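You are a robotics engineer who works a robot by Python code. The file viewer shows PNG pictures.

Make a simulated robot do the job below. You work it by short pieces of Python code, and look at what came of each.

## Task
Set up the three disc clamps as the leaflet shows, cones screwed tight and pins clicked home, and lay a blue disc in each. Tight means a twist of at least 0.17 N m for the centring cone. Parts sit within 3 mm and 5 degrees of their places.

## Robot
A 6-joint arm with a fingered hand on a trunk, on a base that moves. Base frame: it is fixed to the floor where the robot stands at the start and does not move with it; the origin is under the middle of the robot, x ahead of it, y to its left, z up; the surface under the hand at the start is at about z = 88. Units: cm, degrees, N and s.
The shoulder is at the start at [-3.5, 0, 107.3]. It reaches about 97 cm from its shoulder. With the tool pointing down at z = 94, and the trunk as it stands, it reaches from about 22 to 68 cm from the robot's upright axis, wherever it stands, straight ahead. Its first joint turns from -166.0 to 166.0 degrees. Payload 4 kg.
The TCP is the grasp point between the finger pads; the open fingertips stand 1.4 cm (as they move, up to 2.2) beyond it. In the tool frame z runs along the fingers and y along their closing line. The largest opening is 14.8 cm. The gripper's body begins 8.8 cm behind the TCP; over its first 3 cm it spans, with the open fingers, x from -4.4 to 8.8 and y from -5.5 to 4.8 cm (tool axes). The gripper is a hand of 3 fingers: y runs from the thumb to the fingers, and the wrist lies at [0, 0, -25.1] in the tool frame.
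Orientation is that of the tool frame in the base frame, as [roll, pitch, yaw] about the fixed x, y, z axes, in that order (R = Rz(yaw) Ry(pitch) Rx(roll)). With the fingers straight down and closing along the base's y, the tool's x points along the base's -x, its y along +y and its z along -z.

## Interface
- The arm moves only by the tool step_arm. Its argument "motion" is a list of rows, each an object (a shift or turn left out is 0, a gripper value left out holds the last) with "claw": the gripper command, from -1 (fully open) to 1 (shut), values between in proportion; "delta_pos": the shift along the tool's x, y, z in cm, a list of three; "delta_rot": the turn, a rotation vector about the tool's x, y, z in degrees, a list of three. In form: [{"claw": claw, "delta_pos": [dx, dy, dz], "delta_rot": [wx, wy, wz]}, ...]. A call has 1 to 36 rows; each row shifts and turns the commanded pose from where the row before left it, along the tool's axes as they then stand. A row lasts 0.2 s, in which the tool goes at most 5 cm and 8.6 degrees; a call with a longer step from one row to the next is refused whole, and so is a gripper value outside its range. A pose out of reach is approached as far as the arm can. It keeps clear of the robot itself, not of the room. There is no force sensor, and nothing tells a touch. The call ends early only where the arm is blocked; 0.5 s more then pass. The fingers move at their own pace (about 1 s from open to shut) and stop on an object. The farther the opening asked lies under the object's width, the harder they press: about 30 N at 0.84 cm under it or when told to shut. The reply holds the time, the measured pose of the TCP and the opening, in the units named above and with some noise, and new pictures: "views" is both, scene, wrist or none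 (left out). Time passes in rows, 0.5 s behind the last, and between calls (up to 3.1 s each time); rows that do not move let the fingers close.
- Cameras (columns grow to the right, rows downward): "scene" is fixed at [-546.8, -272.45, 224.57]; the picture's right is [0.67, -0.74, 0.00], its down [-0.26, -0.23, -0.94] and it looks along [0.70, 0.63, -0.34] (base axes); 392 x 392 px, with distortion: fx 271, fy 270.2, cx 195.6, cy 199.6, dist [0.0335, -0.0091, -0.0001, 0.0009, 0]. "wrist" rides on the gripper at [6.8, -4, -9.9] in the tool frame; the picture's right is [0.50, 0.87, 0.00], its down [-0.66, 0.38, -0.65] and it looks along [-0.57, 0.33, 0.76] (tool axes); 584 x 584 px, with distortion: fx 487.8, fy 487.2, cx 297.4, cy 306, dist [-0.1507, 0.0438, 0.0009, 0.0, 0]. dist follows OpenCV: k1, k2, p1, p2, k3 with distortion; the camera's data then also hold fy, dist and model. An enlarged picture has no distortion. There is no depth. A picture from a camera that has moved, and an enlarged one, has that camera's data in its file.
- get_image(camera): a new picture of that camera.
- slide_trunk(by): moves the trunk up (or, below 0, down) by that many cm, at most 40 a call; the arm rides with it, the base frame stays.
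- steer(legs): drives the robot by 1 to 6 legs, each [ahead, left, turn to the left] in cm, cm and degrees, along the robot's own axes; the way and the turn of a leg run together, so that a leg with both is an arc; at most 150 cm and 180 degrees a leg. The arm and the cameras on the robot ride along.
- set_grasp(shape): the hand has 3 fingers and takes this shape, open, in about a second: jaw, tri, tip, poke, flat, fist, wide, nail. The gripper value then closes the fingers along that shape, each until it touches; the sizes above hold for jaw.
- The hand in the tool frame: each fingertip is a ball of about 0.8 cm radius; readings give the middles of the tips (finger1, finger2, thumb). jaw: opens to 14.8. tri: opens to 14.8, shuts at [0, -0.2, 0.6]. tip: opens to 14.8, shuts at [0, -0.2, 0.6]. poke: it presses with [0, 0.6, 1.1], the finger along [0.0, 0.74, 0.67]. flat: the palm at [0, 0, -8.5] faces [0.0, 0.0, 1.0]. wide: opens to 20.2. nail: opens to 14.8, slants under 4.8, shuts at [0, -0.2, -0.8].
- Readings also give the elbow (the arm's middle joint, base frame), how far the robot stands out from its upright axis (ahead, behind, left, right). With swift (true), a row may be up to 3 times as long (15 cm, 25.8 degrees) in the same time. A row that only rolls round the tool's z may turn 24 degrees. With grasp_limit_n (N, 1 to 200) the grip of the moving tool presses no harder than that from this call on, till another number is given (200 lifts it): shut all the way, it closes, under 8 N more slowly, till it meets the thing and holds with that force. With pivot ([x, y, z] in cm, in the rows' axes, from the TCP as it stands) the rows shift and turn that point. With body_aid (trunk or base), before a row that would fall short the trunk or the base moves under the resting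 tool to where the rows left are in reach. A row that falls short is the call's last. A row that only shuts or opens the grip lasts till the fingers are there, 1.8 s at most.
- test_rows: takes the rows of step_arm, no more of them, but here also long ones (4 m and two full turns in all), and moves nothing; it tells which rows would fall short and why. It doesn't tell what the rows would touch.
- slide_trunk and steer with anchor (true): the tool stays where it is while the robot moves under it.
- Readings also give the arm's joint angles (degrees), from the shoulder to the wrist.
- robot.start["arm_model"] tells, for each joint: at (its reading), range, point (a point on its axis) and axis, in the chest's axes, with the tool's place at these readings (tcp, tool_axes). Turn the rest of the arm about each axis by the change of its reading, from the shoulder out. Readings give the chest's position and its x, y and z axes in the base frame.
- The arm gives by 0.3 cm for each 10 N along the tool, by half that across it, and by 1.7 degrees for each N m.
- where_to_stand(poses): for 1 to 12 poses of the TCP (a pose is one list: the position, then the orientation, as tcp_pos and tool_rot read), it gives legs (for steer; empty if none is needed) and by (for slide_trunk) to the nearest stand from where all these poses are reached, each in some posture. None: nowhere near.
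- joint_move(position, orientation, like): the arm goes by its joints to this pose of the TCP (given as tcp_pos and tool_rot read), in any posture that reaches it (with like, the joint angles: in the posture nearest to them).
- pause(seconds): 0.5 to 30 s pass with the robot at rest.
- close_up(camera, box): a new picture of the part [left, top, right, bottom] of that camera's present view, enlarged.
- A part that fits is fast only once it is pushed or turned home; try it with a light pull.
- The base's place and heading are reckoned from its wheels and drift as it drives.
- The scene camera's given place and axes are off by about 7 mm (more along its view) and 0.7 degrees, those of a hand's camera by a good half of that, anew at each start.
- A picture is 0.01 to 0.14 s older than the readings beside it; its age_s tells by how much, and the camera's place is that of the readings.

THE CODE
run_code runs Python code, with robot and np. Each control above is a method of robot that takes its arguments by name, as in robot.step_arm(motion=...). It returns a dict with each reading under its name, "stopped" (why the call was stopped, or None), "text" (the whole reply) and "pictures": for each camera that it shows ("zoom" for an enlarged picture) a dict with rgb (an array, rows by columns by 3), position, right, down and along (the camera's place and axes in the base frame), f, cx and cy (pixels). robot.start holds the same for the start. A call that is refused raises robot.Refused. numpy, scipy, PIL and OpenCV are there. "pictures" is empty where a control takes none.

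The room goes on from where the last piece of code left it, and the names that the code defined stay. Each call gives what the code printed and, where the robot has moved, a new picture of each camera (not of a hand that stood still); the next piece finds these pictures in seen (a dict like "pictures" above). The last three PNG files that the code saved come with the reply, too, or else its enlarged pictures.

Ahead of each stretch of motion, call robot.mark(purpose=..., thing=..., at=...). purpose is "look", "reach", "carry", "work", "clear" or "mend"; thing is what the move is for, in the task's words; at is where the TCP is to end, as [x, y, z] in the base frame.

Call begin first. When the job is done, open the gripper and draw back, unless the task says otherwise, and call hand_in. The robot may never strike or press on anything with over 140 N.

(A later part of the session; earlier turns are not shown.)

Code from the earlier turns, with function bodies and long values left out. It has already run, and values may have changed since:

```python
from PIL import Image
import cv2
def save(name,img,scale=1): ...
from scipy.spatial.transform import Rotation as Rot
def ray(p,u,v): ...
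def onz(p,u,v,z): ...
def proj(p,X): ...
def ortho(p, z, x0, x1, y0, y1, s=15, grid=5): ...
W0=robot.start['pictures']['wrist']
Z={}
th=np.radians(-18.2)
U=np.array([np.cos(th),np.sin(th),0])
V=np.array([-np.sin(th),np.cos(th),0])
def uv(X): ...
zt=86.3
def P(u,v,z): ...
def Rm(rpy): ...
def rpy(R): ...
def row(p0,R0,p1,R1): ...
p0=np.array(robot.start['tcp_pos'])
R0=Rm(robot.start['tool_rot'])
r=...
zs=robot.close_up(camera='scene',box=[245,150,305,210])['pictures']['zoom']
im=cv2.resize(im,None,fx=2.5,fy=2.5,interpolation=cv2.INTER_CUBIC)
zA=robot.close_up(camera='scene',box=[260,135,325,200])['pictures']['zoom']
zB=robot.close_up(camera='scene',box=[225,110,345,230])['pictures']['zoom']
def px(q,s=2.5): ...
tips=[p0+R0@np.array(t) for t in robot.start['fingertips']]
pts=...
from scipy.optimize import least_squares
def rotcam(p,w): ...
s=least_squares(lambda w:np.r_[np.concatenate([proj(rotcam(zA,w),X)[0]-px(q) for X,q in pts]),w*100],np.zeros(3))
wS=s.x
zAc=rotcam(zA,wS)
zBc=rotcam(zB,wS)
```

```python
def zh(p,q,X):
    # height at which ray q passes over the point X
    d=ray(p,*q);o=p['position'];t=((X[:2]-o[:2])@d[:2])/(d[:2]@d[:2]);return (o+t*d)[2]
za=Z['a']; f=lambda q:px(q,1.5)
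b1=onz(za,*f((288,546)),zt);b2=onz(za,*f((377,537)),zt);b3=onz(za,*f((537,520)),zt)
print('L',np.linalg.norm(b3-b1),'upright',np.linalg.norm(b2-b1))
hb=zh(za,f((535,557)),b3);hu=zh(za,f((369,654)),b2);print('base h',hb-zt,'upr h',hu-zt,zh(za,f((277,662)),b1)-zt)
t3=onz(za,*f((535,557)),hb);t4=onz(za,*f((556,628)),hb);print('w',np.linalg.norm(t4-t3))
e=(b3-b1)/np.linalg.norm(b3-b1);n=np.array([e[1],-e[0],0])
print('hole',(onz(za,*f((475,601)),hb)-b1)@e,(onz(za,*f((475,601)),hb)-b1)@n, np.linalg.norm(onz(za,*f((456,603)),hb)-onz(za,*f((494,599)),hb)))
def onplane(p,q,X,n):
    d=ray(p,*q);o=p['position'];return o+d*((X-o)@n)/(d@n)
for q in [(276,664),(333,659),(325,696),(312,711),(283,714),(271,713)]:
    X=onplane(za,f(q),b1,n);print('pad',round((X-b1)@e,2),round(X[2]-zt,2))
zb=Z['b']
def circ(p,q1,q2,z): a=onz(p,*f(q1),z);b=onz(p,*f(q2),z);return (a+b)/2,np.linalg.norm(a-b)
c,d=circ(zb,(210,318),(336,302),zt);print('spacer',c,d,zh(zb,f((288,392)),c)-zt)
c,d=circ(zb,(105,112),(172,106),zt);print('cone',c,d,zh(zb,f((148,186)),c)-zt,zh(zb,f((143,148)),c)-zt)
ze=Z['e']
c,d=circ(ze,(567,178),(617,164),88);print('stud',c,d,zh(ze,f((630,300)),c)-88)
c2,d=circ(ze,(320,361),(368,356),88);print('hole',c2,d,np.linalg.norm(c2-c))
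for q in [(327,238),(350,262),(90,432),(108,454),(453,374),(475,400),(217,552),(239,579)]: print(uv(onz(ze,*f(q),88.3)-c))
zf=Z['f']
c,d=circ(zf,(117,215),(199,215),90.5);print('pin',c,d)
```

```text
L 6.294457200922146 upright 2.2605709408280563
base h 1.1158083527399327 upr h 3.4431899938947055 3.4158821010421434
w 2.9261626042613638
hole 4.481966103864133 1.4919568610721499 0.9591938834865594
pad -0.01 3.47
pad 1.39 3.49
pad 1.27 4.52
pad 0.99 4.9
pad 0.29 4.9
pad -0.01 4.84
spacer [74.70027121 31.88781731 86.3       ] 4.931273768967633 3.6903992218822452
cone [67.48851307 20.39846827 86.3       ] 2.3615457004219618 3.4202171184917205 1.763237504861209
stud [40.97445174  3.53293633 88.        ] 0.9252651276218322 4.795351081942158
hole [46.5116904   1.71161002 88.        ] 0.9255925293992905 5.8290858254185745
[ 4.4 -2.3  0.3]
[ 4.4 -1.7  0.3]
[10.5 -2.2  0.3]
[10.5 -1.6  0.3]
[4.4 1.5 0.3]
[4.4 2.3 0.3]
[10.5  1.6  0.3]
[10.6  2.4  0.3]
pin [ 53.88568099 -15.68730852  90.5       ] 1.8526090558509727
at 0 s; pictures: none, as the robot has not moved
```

```python
def Rd(yaw,tilt=(0,0,0)): return Rot.from_rotvec(np.radians(np.array(tilt,float))).as_matrix()@Rm([180,0,yaw])
class St: pass
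S=St(); S.p=p0.copy(); S.R=Rm([180,0,180]); S.claw=-1.0; S.last=robot.start
def cl(op): return float(np.clip(1-2*op/14.8,-1,1))
def wp(p=None,R=None,op=None,v=4.0,w=8.0): return dict(p=p,R=R,op=op,v=v,w=w)
def plan(wps,sm=2.0,start=None):
    p,R,c=(S.p,S.R,S.claw) if start is None else start
    dt=0.02; Ps=[p];Qs=[Rot.from_matrix(R).as_quat()];Cs=[c]
    for w in wps:
        p1=p if w['p'] is None else np.array(w['p'],float); R1=R if w['R'] is None else w['R']; c1=c if w['op'] is None else cl(w['op'])
        rv=Rot.from_matrix(R.T@R1).as_rotvec()
        T=max(np.linalg.norm(p1-p)/w['v'],np.degrees(np.linalg.norm(rv))/w['w'],abs(c1-c)/0.4,dt)
        n=int(np.ceil(T/dt)); s=np.arange(1,n+1)/n
        Ps+=list(p+np.outer(s,p1-p)); Cs+=list(c+s*(c1-c))
        for q in (Rot.from_matrix(R)*Rot.from_rotvec(np.outer(s,rv))).as_quat():
            Qs.append(q if q@Qs[-1]>0 else -q)
        p,R,c=p1,R1,c1
    A=np.c_[np.array(Ps),np.array(Qs),np.array(Cs)]
    k=max(1,int(sm/dt))
    A=np.r_[np.repeat(A[:1],k-1,0),A,np.repeat(A[-1:],k-1,0)]
    cs=np.cumsum(np.r_[np.zeros((1,8)),A],0); A=(cs[k:]-cs[:-k])/k
    n=max(1,int(np.ceil((len(A)-1)*dt))); idx=np.linspace(0,len(A)-1,n+1)
    B=np.array([np.interp(idx,np.arange(len(A)),A[:,j]) for j in range(8)]).T
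    poses=[(b[:3],Rot.from_quat(b[3:7]).as_matrix(),float(np.clip(b[7],-1,1))) for b in B]
    rows=[]
    for a,b in zip(poses[:-1],poses[1:]):
        r=row(a[0],a[1],b[0],b[1]); r['claw']=round(b[2],4); rows.append(r)
    return rows,poses[1:]
def report(r):
    S.last=r; p=np.array(r['tcp_pos']);R=Rm(r['tool_rot'])
    print('t',r.get('clock'),'tcp',r['tcp_pos'],r['tool_rot'],'err',(p-S.p).round(2),np.degrees(Rot.from_matrix(R@S.R.T).as_rotvec()).round(2),'open',r['opening'],'j',r['joint angles'],'STOP' if r['stopped'] else '',r['stopped'] or '')
def run(rows,poses,**kw):
    nc=int(np.ceil(len(rows)/36)); 
    for ii in np.array_split(np.arange(len(rows)),nc):
        r=robot.step_arm(motion=[rows[i] for i in ii],**kw)
        S.p,S.R,S.claw=poses[ii[-1]]
        if r['stopped']:
            report(r); print(r['text']); raise RuntimeError('stopped')
    report(r); return r
def go(wps,sm=2.0,test=True,**kw):
    rows,poses=plan(wps,sm)
    if test:
        n=len(rows); sel=sorted(set(np.linspace(0,n-1,min(n,36)).round().astype(int)))
        pp=[(S.p,S.R,0)]+[poses[i] for i in sel]
        t=robot.test_rows(motion=[row(a[0],a[1],b[0],b[1]) for a,b in zip(pp[:-1],pp[1:])])
        if 'every row is in reach' not in t['text']: raise RuntimeError(t['text'])
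    return run(rows,poses,**kw)
Rt=Rm(robot.start['tool_rot'])
CAMp=np.array([6.8,-4,-9.9]); CAMR=Rt.T@np.c_[W0['right'],W0['down'],W0['along']]
print(Rt.T@(W0['position']-p0),CAMR)
def simcam(p,R):
    q=dict(W0);q['position']=np.array(p)+R@CAMp;M=R@CAMR;q['right'],q['down'],q['along']=M.T;return q
ll=onz(W0,191,269,86.5);print(uv(ll))
d=ray(W0,51,520);o=W0['position'];ul=o+d*((ll-o)@V)/(d@V);print(uv(ul))
L=[ll,ul,ul-40*V,ll-40*V,np.array(P(34,-29,96)),np.array(P(34,-38,96)),np.array(P(34,-29,105)),np.array(P(45,-29,105))]
for pp,yaw in [([33,-10.4,122],85),([33,-10.4,122],100),([36,-8,126],80),([40,-10,126],70),([36,-14,126],120)]:
    print(pp,yaw,proj(simcam(pp,Rd(yaw)),L).round(0).tolist())
for i in range(4):
    r=robot.get_image(camera='wrist');print(r['pictures']['wrist']['position'],r['pictures']['wrist']['along'],r['text'])
```

```text
[ 6.75       -3.88287239 -9.81679184] [[ 0.4992     -0.6552     -0.5671    ]
 [ 0.86649955  0.37814209  0.32588021]
 [ 0.00101233 -0.65404101  0.75646992]]
[61.2 11.5 86.5]
[ 75.7  11.5 112.7]
[33, -10.4, 122] 85 [[566.0, 147.0], [788.0, 419.0], [389.0, 580.0], [295.0, 351.0], [87.0, 290.0], [50.0, 337.0], [53.0, 357.0], [163.0, 414.0]]
[33, -10.4, 122] 100 [[516.0, 203.0], [654.0, 483.0], [273.0, 584.0], [218.0, 343.0], [21.0, 239.0], [-33.0, 280.0], [-28.0, 303.0], [77.0, 383.0]]
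[36, -8, 126] 80 [[528.0, 120.0], [746.0, 362.0], [390.0, 546.0], [294.0, 336.0], [91.0, 288.0], [63.0, 335.0], [62.0, 348.0], [164.0, 395.0]]
[40, -10, 126] 70 [[523.0, 50.0], [815.0, 270.0], [440.0, 525.0], [319.0, 319.0], [101.0, 294.0], [85.0, 345.0], [73.0, 354.0], [182.0, 391.0]]
[36, -14, 126] 120 [[453.0, 205.0], [516.0, 475.0], [128.0, 515.0], [130.0, 263.0], [-35.0, 71.0], [-119.0, 99.0], [-105.0, 108.0], [-16.0, 239.0]]
[ 26.29 -14.29 132.05] [ 0.5671  0.3272 -0.7559] taken
[ 26.29 -14.29 132.05] [ 0.5671  0.3272 -0.7559] taken
[ 26.29 -14.29 132.05] [ 0.5671  0.3272 -0.7559] taken
[ 26.29 -14.29 132.05] [ 0.5671  0.3272 -0.7559] taken
at 0 s; pictures: none, as the robot has not moved
```

```python
pp=[33,-15,126];yaw=94
print(proj(simcam(pp,Rd(yaw)),L).round(0).tolist())
robot.mark(purpose='look',thing='leaflet',at=pp)
r=go([wp(pp,Rd(yaw))],views='wrist')
print(r['text'])
W1=r['pictures']['wrist']
```

```text
[[555.0, 135.0], [729.0, 393.0], [342.0, 536.0], [269.0, 307.0], [76.0, 203.0], [26.0, 253.0], [38.0, 259.0], [140.0, 336.0]]
t 3.0 tcp [32.77, -15.04, 125.91] [-179.7, 0.1, 94.0] err [-0.23 -0.04 -0.09] [-0.12  0.29 -0.  ] open 14.83 j [27.8, -6.8, 0.0, 83.6, 4.4, 94.6, -31.0]  
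clock: 3.0
tcp_pos: [32.77, -15.04, 125.91]
tool_rot: [-179.7, 0.1, 94.0]
opening: 14.83
shape: jaw
fingertips: [[7.08, 4.13, 0.61], [-7.15, 4.01, 0.63], [0.01, -8.18, 0.56]]
joint angles: [27.8, -6.8, 0.0, 83.6, 4.4, 94.6, -31.0]
elbow: [1.86, 0.28, 144.73]
joints allow a turn about the tool's z of: [200.0, -140.0]
trunk travel left (down, up): [-22.5, 9.2]
robot x, y, heading: [-0.26, -0.13, -0.0]
stands out: [38.6, 30.2, 35.5, 26.0]
chest position: [-6.48, 0.0, 107.63]
chest axes: [[0.9857, 0.0, -0.1686], [0.0, 1.0, 0.0], [0.1686, 0.0, 0.9857]]
at 3 s; pictures: scene, wrist
```

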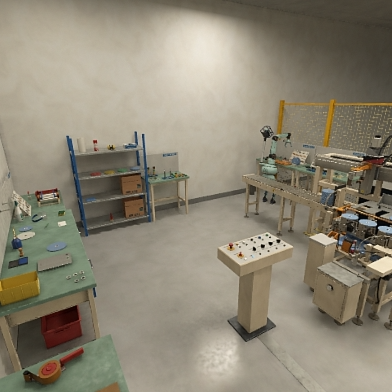

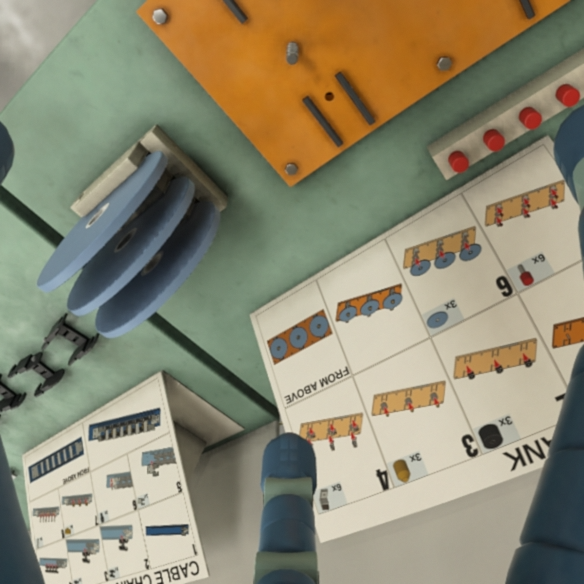

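```python
def zoom(b,cam='wrist'): return robot.close_up(camera=cam,box=[int(round(x)) for x in b])['pictures']['zoom']
def rot(im,a,s=1.3):
    i=Image.fromarray(im).rotate(a,Image.BICUBIC);return np.array(i.resize((int(i.width*s),int(i.height*s)),Image.LANCZOS))
ims=[rot(zoom([c[0]-52,c[1]-52,c[0]+52,c[1]+52])['rgb'],165,1.1) for c in [(497,362),(410,400),(330,432),(440,250),(370,303),(300,338)]]
save('a.png',np.vstack([np.hstack(ims[:3]),np.hstack(ims[3:])]))
Z1={}
Z1['rack']=zoom([25,115,250,340]); save('b.png',Z1['rack']['rgb'],1.7)
Z1['st']=zoom([215,15,395,195]); Z1['pins']=zoom([425,45,584,204]); Z1['b']=zoom([110,0,260,150])
save('c.png',np.hstack([Z1['st']['rgb'],Z1['pins']['rgb'],Z1['b']['rgb']]))
```

```text
at 3 s; pictures: a.png, b.png, c.png
```

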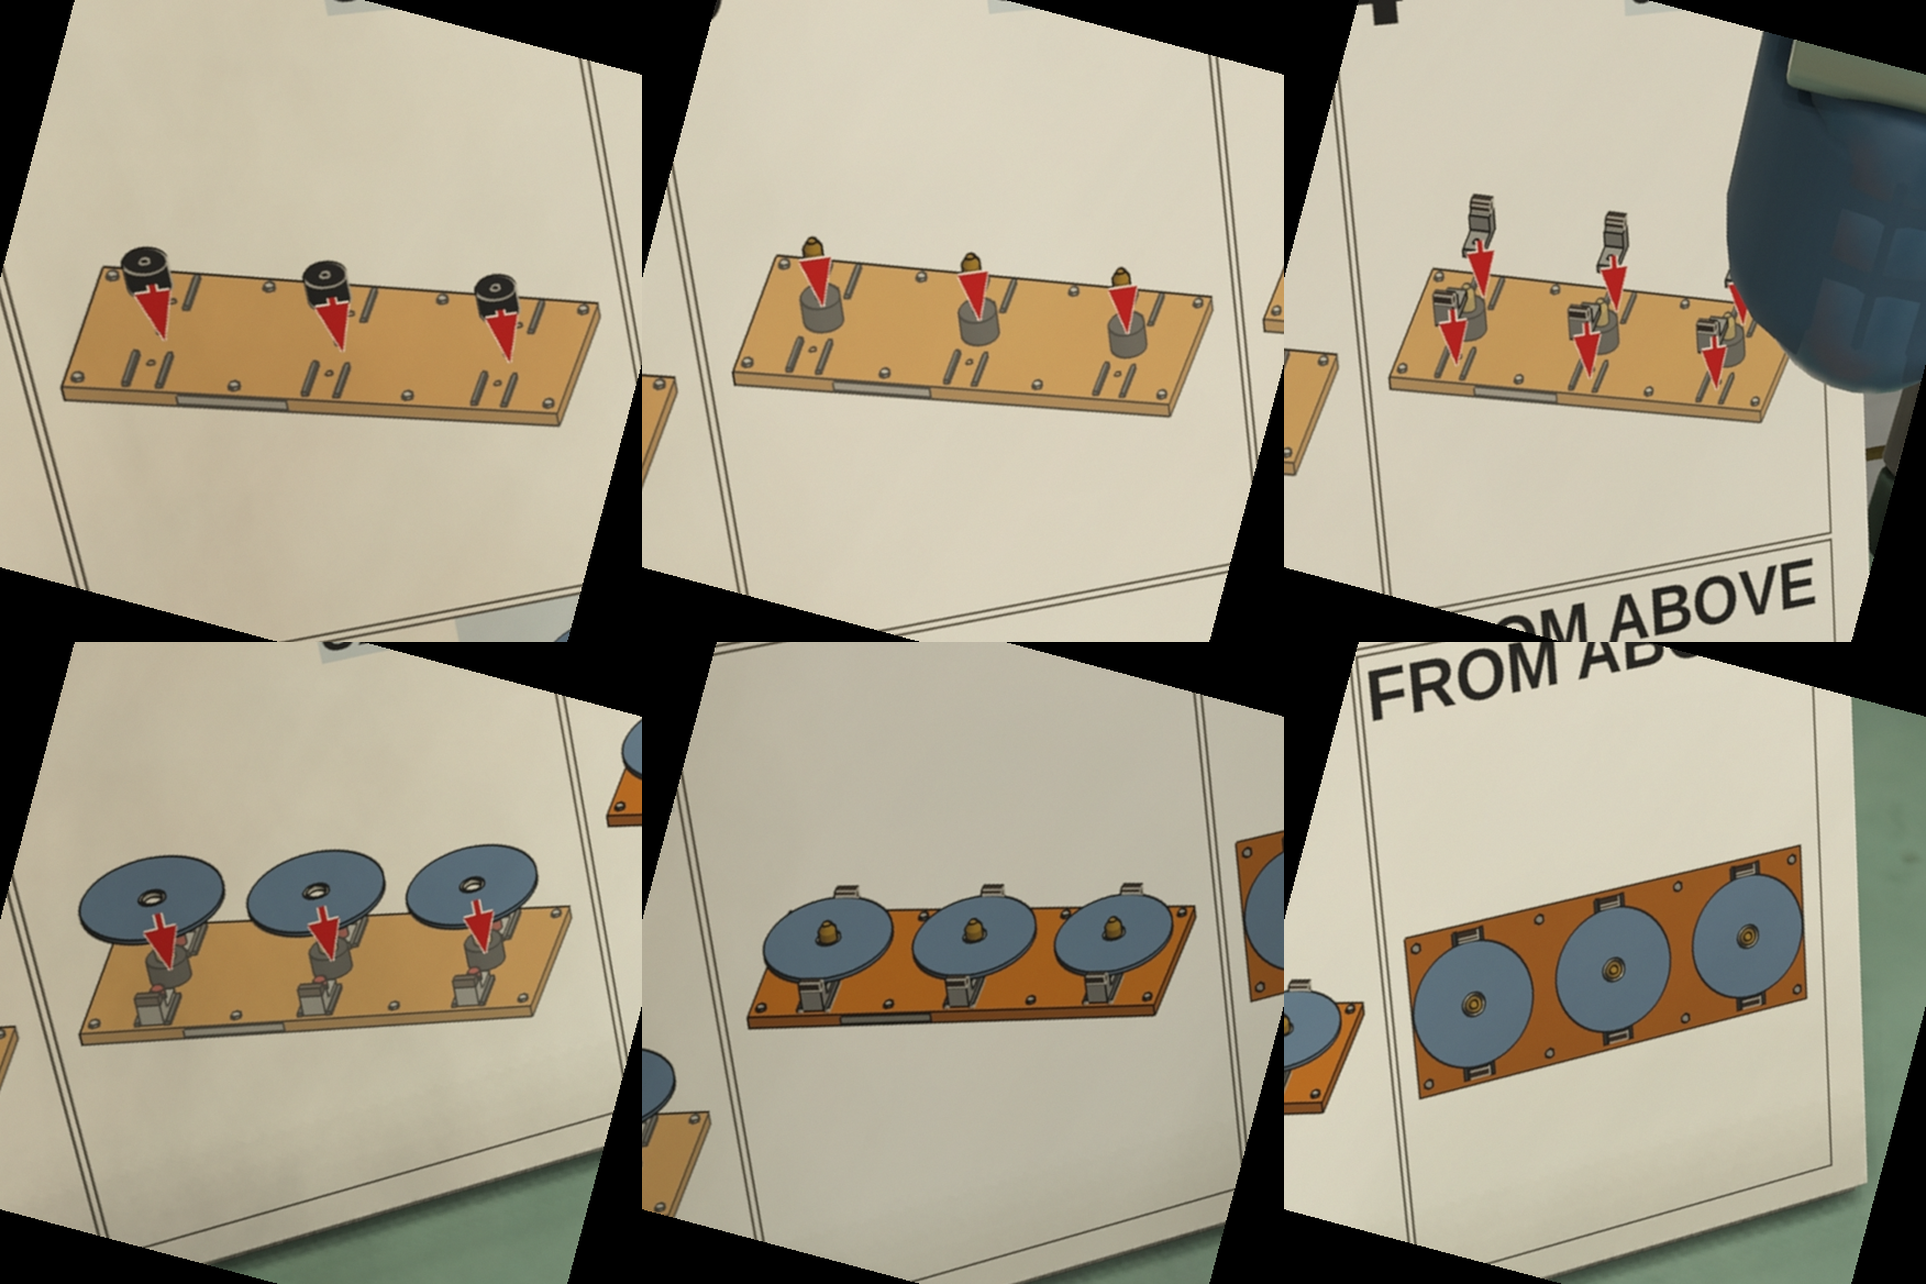

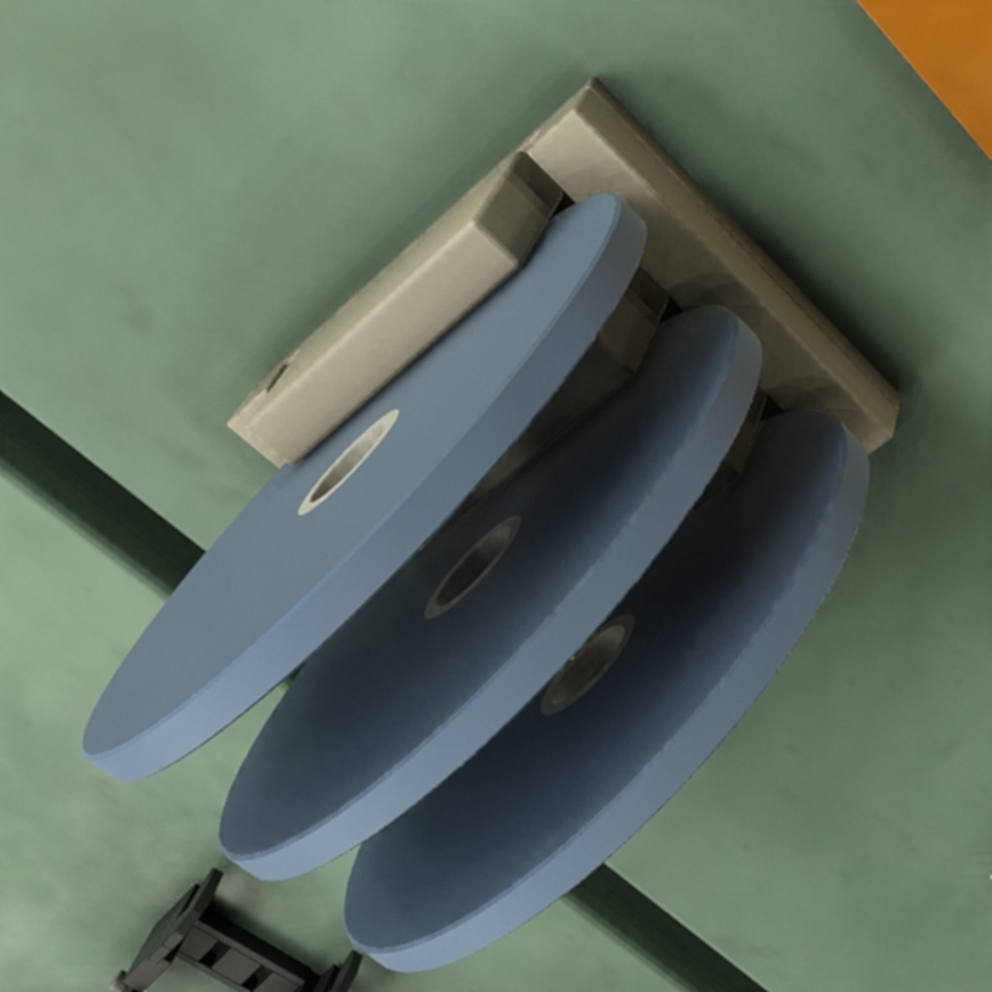

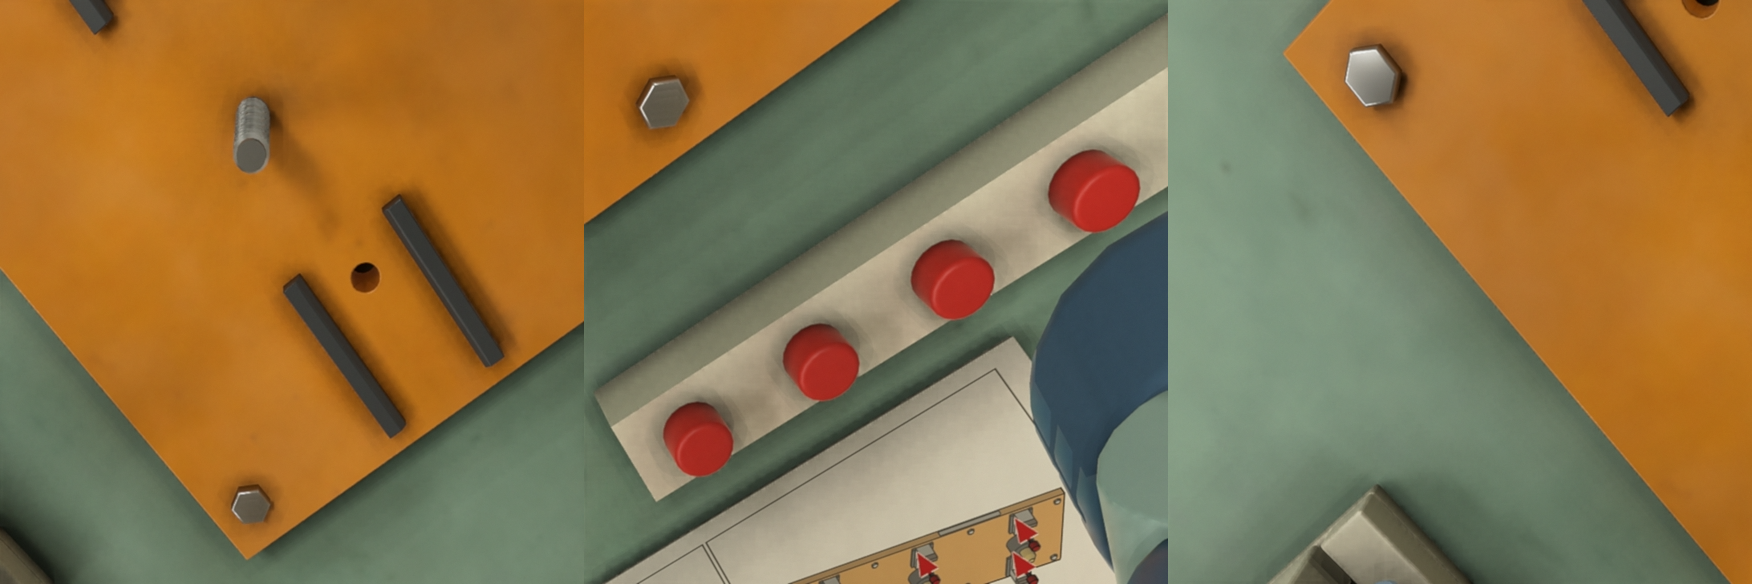

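```python
from scipy.ndimage import map_coordinates, gaussian_filter1d
for k,p in [('W1',W1)]+list(Z1.items()): print(k,p['position'],p['along'],p['right'],p['age_s'],p['f'],p['cx'],p['cy'])
R1=Rm(S.last['tool_rot']);print(R1.T@(W1['position']-np.array(S.last['tcp_pos'])),R1.T@np.c_[W1['right'],W1['down'],W1['along']])
def basis(n):
    n=np.array(n,float);n/=np.linalg.norm(n);a=np.array([1.,0,0]) if abs(n[0])<.9 else np.array([0,1.,0]);a=a-n*(a@n);a/=np.linalg.norm(a);return a,np.cross(n,a)
def samp(p,X):
    uv_=proj(p,X.reshape(-1,3)); im=p['rgb'].astype(float)
    out=np.stack([map_coordinates(im[...,c],[uv_[:,1],uv_[:,0]],order=1,mode='constant',cval=np.nan) for c in range(3)],-1)
    return out.reshape(X.shape[:-1]+(3,))
def fitcirc(p,X0,r0,span=0.25,arc=(0,360),n=(0,0,1),fixr=False,it=4,minq=0.25,fn=None):
    a,b=basis(n);X=np.array(X0,float);r=r0
    for k in range(it):
        ang=np.radians(np.concatenate([np.linspace(a0,a1,max(8,int((a1-a0)/3)),endpoint=False) for a0,a1 in np.reshape(arc,(-1,2))]))
        sp=max(span/(1.8**k),0.05); rr=np.linspace(max(r-sp-.04,0.01),r+sp+.04,81)
        D=np.outer(np.cos(ang),a)+np.outer(np.sin(ang),b)
        I=samp(p,X+D[:,None,:]*rr[None,:,None]); ok=~np.isnan(I).any((1,2)); I=np.nan_to_num(I)
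        sg=max(0.008/(rr[1]-rr[0]),1.0)
        if fn is None: G=np.linalg.norm(gaussian_filter1d(np.sqrt(I+4),sg,axis=1,order=1),axis=2)
        else: G=gaussian_filter1d(fn(I),sg,axis=1,order=1)
        G[:,:4]=0;G[:,-4:]=0
        j=G.argmax(1);g=G.max(1);ok&=g>minq*np.median(g[ok])
        ii=np.arange(len(j));y0,y1,y2=G[ii,j-1],G[ii,j],G[ii,np.minimum(j+1,80)];dj=np.clip(0.5*(y0-y2)/(y0-2*y1+y2-1e-12),-.5,.5)
        e=rr[j]+dj*(rr[1]-rr[0]); q=np.c_[np.cos(ang)*e,np.sin(ang)*e][ok]
        res=lambda t:np.hypot(q[:,0]-t[0],q[:,1]-t[1])-(r0 if fixr else t[2])
        s=least_squares(res,[0,0,r],loss='soft_l1',f_scale=0.02); s=least_squares(res,s.x,loss='cauchy',f_scale=0.01)
        E=X+np.outer(q[:,0],a)+np.outer(q[:,1],b)
        X=X+s.x[0]*a+s.x[1]*b; r=r0 if fixr else s.x[2]
    return dict(X=X,r=r,inl=float(np.mean(np.abs(s.fun)<0.02)),E=E,n=n,p=p,px=proj(p,X)[0])
def crop(fc,size=300,mag=2.2):
    p=fc['p'];a,b=basis(fc['n']);t=np.linspace(0,2*np.pi,40)
    C=proj(p,fc['X']+fc['r']*(np.outer(np.cos(t),a)+np.outer(np.sin(t),b)));c=fc['px'];h=max(np.abs(C-c).max()*mag,8);s=size/(2*h)
    M=np.array([[s,0,size/2-s*c[0]],[0,s,size/2-s*c[1]]]);im=cv2.warpAffine(p['rgb'],M,(size,size),flags=cv2.INTER_CUBIC)
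    g=np.clip(110/max(im.mean(),1),1,2.5);im=np.clip(im*g,0,255).astype(np.uint8)
    for q in (C-c)*s+size/2: cv2.circle(im,(int(q[0]*16),int(q[1]*16)),12,(0,255,255),-1,cv2.LINE_AA,4)
    cv2.circle(im,(size//2,size//2),1,(0,255,0),-1)
    cv2.putText(im,fc.get('name','')+' %.2f'%fc['inl'],(3,14),0,0.5,(255,255,255),1)
    return im
def sheet(ims,nc=5,name='a.png'):
    ims=list(ims)
    while len(ims)%nc and len(ims)>nc: ims.append(np.zeros_like(ims[0]))
    save(name,np.vstack([np.hstack(ims[i:i+nc]) for i in range(0,len(ims),nc)]))
def tri(obs):
    A=np.zeros((3,3));b=np.zeros(3)
    for p,q in obs:
        d=ray(p,*q);M=np.eye(3)-np.outer(d,d);A+=M;b+=M@p['position']
    X=np.linalg.solve(A,b);return X,[float(np.linalg.norm(np.cross(X-p['position'],ray(p,*q))).round(2)) for p,q in obs]
print(tri([(W0,(177.5,55)),(W1,(329,96))]),tri([(W0,(79,21)),(W1,(290.5,169))]),tri([(W0,(234,166)),(W1,(445.5,63))]),tri([(W0,(144,208)),(W1,(459,163.5))]))
print(onz(W0,177.5,55,88),onz(W1,329,96,88))
```

```text
W1 [ 28.47  -8.55 135.97] [ 0.3644 -0.5437 -0.7561] [ 0.8299  0.5579 -0.0012] 0.111 487.8 297.4 306.0
rack [ 28.47  -8.55 135.97] [ 0.3644 -0.5437 -0.7561] [ 0.8299  0.5579 -0.0012] 0.111 1161.9 697.0 494.5
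st [ 28.47  -8.55 135.97] [ 0.3644 -0.5437 -0.7561] [ 0.8299  0.5579 -0.0012] 0.111 1438.2 267.9 914.3
pins [ 28.47  -8.55 135.97] [ 0.3644 -0.5437 -0.7561] [ 0.8299  0.5579 -0.0012] 0.111 1537.1 -409.3 909.2
b [ 28.47  -8.55 135.97] [ 0.3644 -0.5437 -0.7561] [ 0.8299  0.5579 -0.0012] 0.111 1633.5 696.7 1116.0
[  6.7565752   -3.88948893 -10.05158034] [[ 0.49865142 -0.65617887 -0.56647433]
 [ 0.86678539  0.37420065  0.32954538]
 [-0.00420882 -0.65532403  0.7553747 ]]
(array([ 37.80394644, -17.68884682,  94.235639  ]), [0.09, 0.09]) (array([ 38.57359798, -24.73997175,  95.20883057]), [0.08, 0.08]) (array([44.60035034, -9.97160516, 92.62115052]), [0.08, 0.08]) (array([ 50.35953901, -15.45191858,  95.86261416]), [0.01, 0.01])
[ 39.79979484 -18.31099435  88.        ] [ 39.10535996 -18.98944539  88.        ]
at 3 s; pictures: none, as the robot has not moved
```

```python
AM=robot.start['arm_model']
def fk(q):
    R=np.eye(3);t=np.zeros(3)
    for i in range(7):
        ax=np.array(AM['axis'][i]); 
        if not ax.any(): continue
        Ri=Rot.from_rotvec(ax/np.linalg.norm(ax)*np.radians(q[i]-AM['at'][i])).as_matrix(); c=np.array(AM['point'][i])
        t=t+R@(c-Ri@c); R=R@Ri
    return R@np.array(AM['tcp'])+t, R@Rot.from_matrix(np.array(AM['tool_axes']).T).as_matrix()
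def chest(r=None):
    r=r or S.last; return np.array(r['chest position']),Rot.from_matrix(np.array(r['chest axes']).T).as_matrix()
def fkb(q,ch=None):
    c,C=ch or chest();p,R=fk(q);return c+C@p,C@R
IDX=[0,1,3,4,5,6];LO=np.array(AM['range'])[IDX,0];HI=np.array(AM['range'])[IDX,1]
def ik(p,R,q0=None,ch=None):
    q0=np.array(S.last['joint angles'] if q0 is None else q0,float)
    def full(x): q=np.zeros(7);q[IDX]=x;return q
    def res(x):
        pp,RR=fkb(full(x),ch);return np.r_[pp-p,30*Rot.from_matrix(RR@R.T).as_rotvec()]
    s=least_squares(res,np.clip(q0[IDX],LO+.01,HI-.01),bounds=(LO,HI));return full(s.x).round(1),round(float(np.linalg.norm(s.fun)),2)
p_,R_=fkb(S.last['joint angles']);print(p_,rpy(R_))
print('edge',uv(onz(W1,1,110,86.3)),uv(onz(W1,95,1,86.3)))
c0,C0=chest()
def at(u,v,hd=0):
    Rz=Rot.from_euler('z',hd,degrees=True).as_matrix();return (np.array(P(u,v,0))+Rz@c0,Rz@C0)
T=dict(E=(75.5,65,89),C=(75,47,89),B=(73.5,35,89),near1=(28.5,37.5,90.5),near1h=(28.5,37.5,100),near2=(28.5,16,90.5),far3=(47.5,-5.2,90.5),st3=(37.8,-5.2,100),F=(33,62,89),pin=(55.7,2,92))
for st in [(7,43),(5,43),(7,46)]:
    print(st,{k:(lambda a:(a[0][3],a[1]))(ik(np.array(P(*t)),Rd(80),[0,10,0,80,0,90,0],at(*st))) for k,t in T.items()})
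```

```text
[ 32.75131499 -15.02041406 125.77946169] [-1.79917131e+02  9.67790517e-02  9.38954498e+01]
edge [ 22.6 -33.6  86.3] [ 22.7 -17.5  86.3]
(7, 43) {'E': (np.float64(12.1), 2.6), 'C': (np.float64(26.0), 0.0), 'B': (np.float64(38.2), 0.0), 'near1': (np.float64(147.0), 1.0), 'near1h': (np.float64(141.6), 0.0), 'near2': (np.float64(131.0), 0.0), 'far3': (np.float64(64.7), 0.0), 'st3': (np.float64(77.7), 0.0), 'F': (np.float64(132.2), 0.0), 'pin': (np.float64(59.4), 0.0)}
(5, 43) {'E': (np.float64(12.1), 4.06), 'C': (np.float64(12.1), 1.12), 'B': (np.float64(12.1), 0.09), 'near1': (np.float64(146.0), 0.0), 'near1h': (np.float64(138.8), 0.0), 'near2': (np.float64(128.4), 0.0), 'far3': (np.float64(59.6), 0.0), 'st3': (np.float64(74.2), 0.0), 'F': (np.float64(129.1), 0.0), 'pin': (np.float64(52.7), 0.0)}
(7, 46) {'E': (np.float64(12.1), 1.94), 'C': (np.float64(27.9), 0.0), 'B': (np.float64(35.6), 0.0), 'near1': (np.float64(147.0), 0.48), 'near1h': (np.float64(140.6), 0.0), 'near2': (np.float64(127.0), 0.0), 'far3': (np.float64(56.2), 0.0), 'st3': (np.float64(70.4), 0.0), 'F': (np.float64(135.0), 0.0), 'pin': (np.float64(51.4), 0.0)}
at 3 s; pictures: none, as the robot has not moved
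```

```python
robot.mark(purpose='reach',thing='spacer',at=[51,24.3,126])
r=robot.steer(legs=[[18.2,39.3,0]])
print(r['text']); S.last=r
W2=robot.get_image(camera='wrist')['pictures']['wrist']
print(W2['position'],W2['along'],W2['right'])
```

```text
clock: 7.1
tcp_pos: [50.41, 22.49, 125.95]
tool_rot: [-179.9, 0.0, 93.6]
opening: 14.83
shape: jaw
fingertips: [[7.08, 4.13, 0.61], [-7.15, 4.01, 0.63], [0.01, -8.18, 0.56]]
joint angles: [27.7, -6.8, 0.0, 83.6, 4.4, 94.6, -31.1]
elbow: [20.08, 38.04, 144.46]
trunk travel left (down, up): [-22.5, 9.2]
robot x, y, heading: [17.67, 37.86, -0.6]
stands out: [38.6, 30.2, 35.5, 26.0]
chest position: [11.2, 37.85, 107.81]
chest axes: [[0.9857, -0.0077, -0.1686], [0.0078, 1.0, 0.0003], [0.1686, -0.0016, 0.9857]]
[ 46.    29.17 135.84] [ 0.3623 -0.5465 -0.755 ] [ 0.8327  0.5538 -0.0013]
at 7 s; pictures: scene, wrist
```

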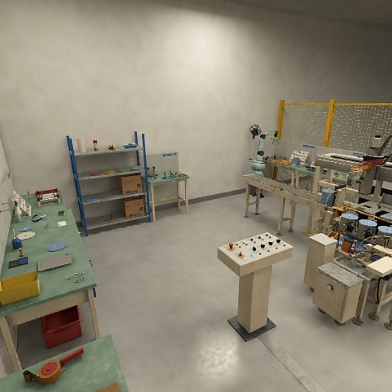

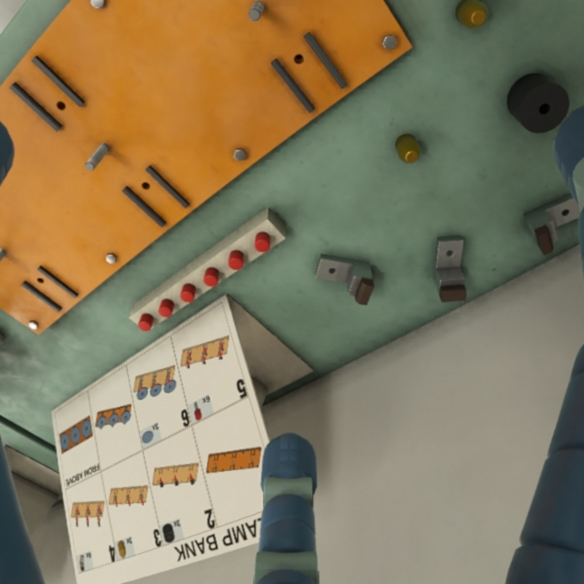

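```python
def rebase(old,new):
    Rz=Rot.from_euler('z',new[2]-old[2],degrees=True).as_matrix()
    S.p=Rz@(S.p-np.array([old[0],old[1],0]))+np.array([new[0],new[1],0]); S.R=Rz@S.R
rebase([-0.26,-0.13,0],[17.67,37.86,-0.6]); print(S.p,rpy(S.R))
VIEWS={}; OBS={}
def addview(name,p,stand): VIEWS[name]=dict(o=np.array(p['position'],float),M=Rot.from_matrix(np.c_[p['right'],p['down'],p['along']]).as_matrix(),stand=stand,raw=p)
def addobs(view,feat,fc,sig=1.0):
    p=fc['p'];q=fc['px'];d=ray(p,*q);M=np.c_[p['right'],p['down'],p['along']];c=np.linalg.solve(M,d);OBS[(view,feat)]=(c[0]/c[2],c[1]/c[2],sig)
addview('W0',W0,0);addview('W1',W1,0);addview('W2',W2,1)
def zpx(q,h=49):
    x=np.clip(q[0],h,584-h);y=np.clip(q[1],h,584-h);return zoom([x-h,y-h,x+h,y+h])
def farside(p,X,half=100):
    d=X-p['position'];a=np.degrees(np.arctan2(d[1],d[0]));return (a-half,a+half)
ims=[]
def meas(view,feat,p,X0,r0,**kw):
    fc=fitcirc(p,X0,r0,**kw);fc['name']=view+' '+feat;ims.append(crop(fc));addobs(view,feat,fc);print(view,feat,fc['X'].round(2),round(fc['r'],3),round(fc['inl'],2));return fc
zs_=92.8;zp_=90.8
for feat,k,q,z,r0 in [('h2n','c',(191,13),88,.46),('h1n','c',(585,556),88,.46),('h1f','c',(227,757),88,.46),('s1','c',(447,772),zs_,.43),('h2f','e',(344,358),88,.46),('s2','e',(630,300),zs_,.43)]:
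    meas('W0',feat,Z[k],onz(Z[k],*f(q),z),r0,span=.12)
meas('W0','h3f',Z['d'],onz(W0,177.5,55,88),.46,span=.15)
meas('W0','s3',Z['d'],onz(W0,215.5,15,zs_),.43,span=.15)
meas('W1','h3f',Z1['st'],onz(Z1['st'],365,277,88),.46,span=.15)
meas('W1','s3',Z1['st'],onz(Z1['st'],251,155,zs_),.43,span=.12)
for feat,q,z,r0 in [('h2n',(60.5,105),88,.46),('h2f',(145.5,185),88,.46),('h1f',(298.5,58.5),88,.46),('h3f',(41,281),88,.46),('s2',(90,166),zs_,.43),('s1',(254,15),zs_,.43)]:
    meas('W2',feat,zpx(q),onz(W2,*q,z),r0,span=.15)
sheet(ims,6)
Z2=dict(pins=zoom([120,195,290,365]),A=zoom([300,225,400,325]),B=zoom([400,218,500,318]),C=zoom([484,175,584,275]),sp=zoom([484,52,584,152]),c1=zoom([360,100,460,200]),c2=zoom([420,0,520,100]))
save('b.png',np.vstack([np.hstack([Z2[k]['rgb'] for k in('A','B','C')]),np.hstack([Z2[k]['rgb'] for k in('sp','c1','pins')])]))
```

```text
[ 50.7724609   22.64252379 126.        ] [180.    0.   93.4]
W0 h2n [35.44  5.36 88.  ] 0.449 1.0
W0 h1n [42.11 25.45 88.  ] 0.434 0.77
W0 h1f [53.21 21.79 88.  ] 0.432 0.65
W0 s1 [47.64 23.63 92.8 ] 0.46 0.47
W0 h2f [46.52  1.71 88.  ] 0.449 1.0
W0 s2 [40.96  3.52 92.8 ] 0.442 0.69
W0 h3f [ 39.85 -18.33  88.  ] 0.453 0.98
W0 s3 [ 34.32 -16.5   92.8 ] 0.444 0.65
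W1 h3f [ 39.17 -19.02  88.  ] 0.451 0.99
W1 s3 [ 33.63 -17.16  92.8 ] 0.438 0.59
W2 h2n [34.49  3.58 88.  ] 0.461 1.0
W2 h2f [45.55 -0.15 88.  ] 0.459 0.98
W2 h1f [52.26 19.89 88.  ] 0.459 0.98
W2 h3f [ 38.82 -20.26  88.  ] 0.462 0.86
W2 s2 [40.    1.72 92.8 ] 0.405 0.78
W2 s1 [46.71 21.82 92.8 ] 0.501 0.97
at 7 s; pictures: a.png, b.png
```

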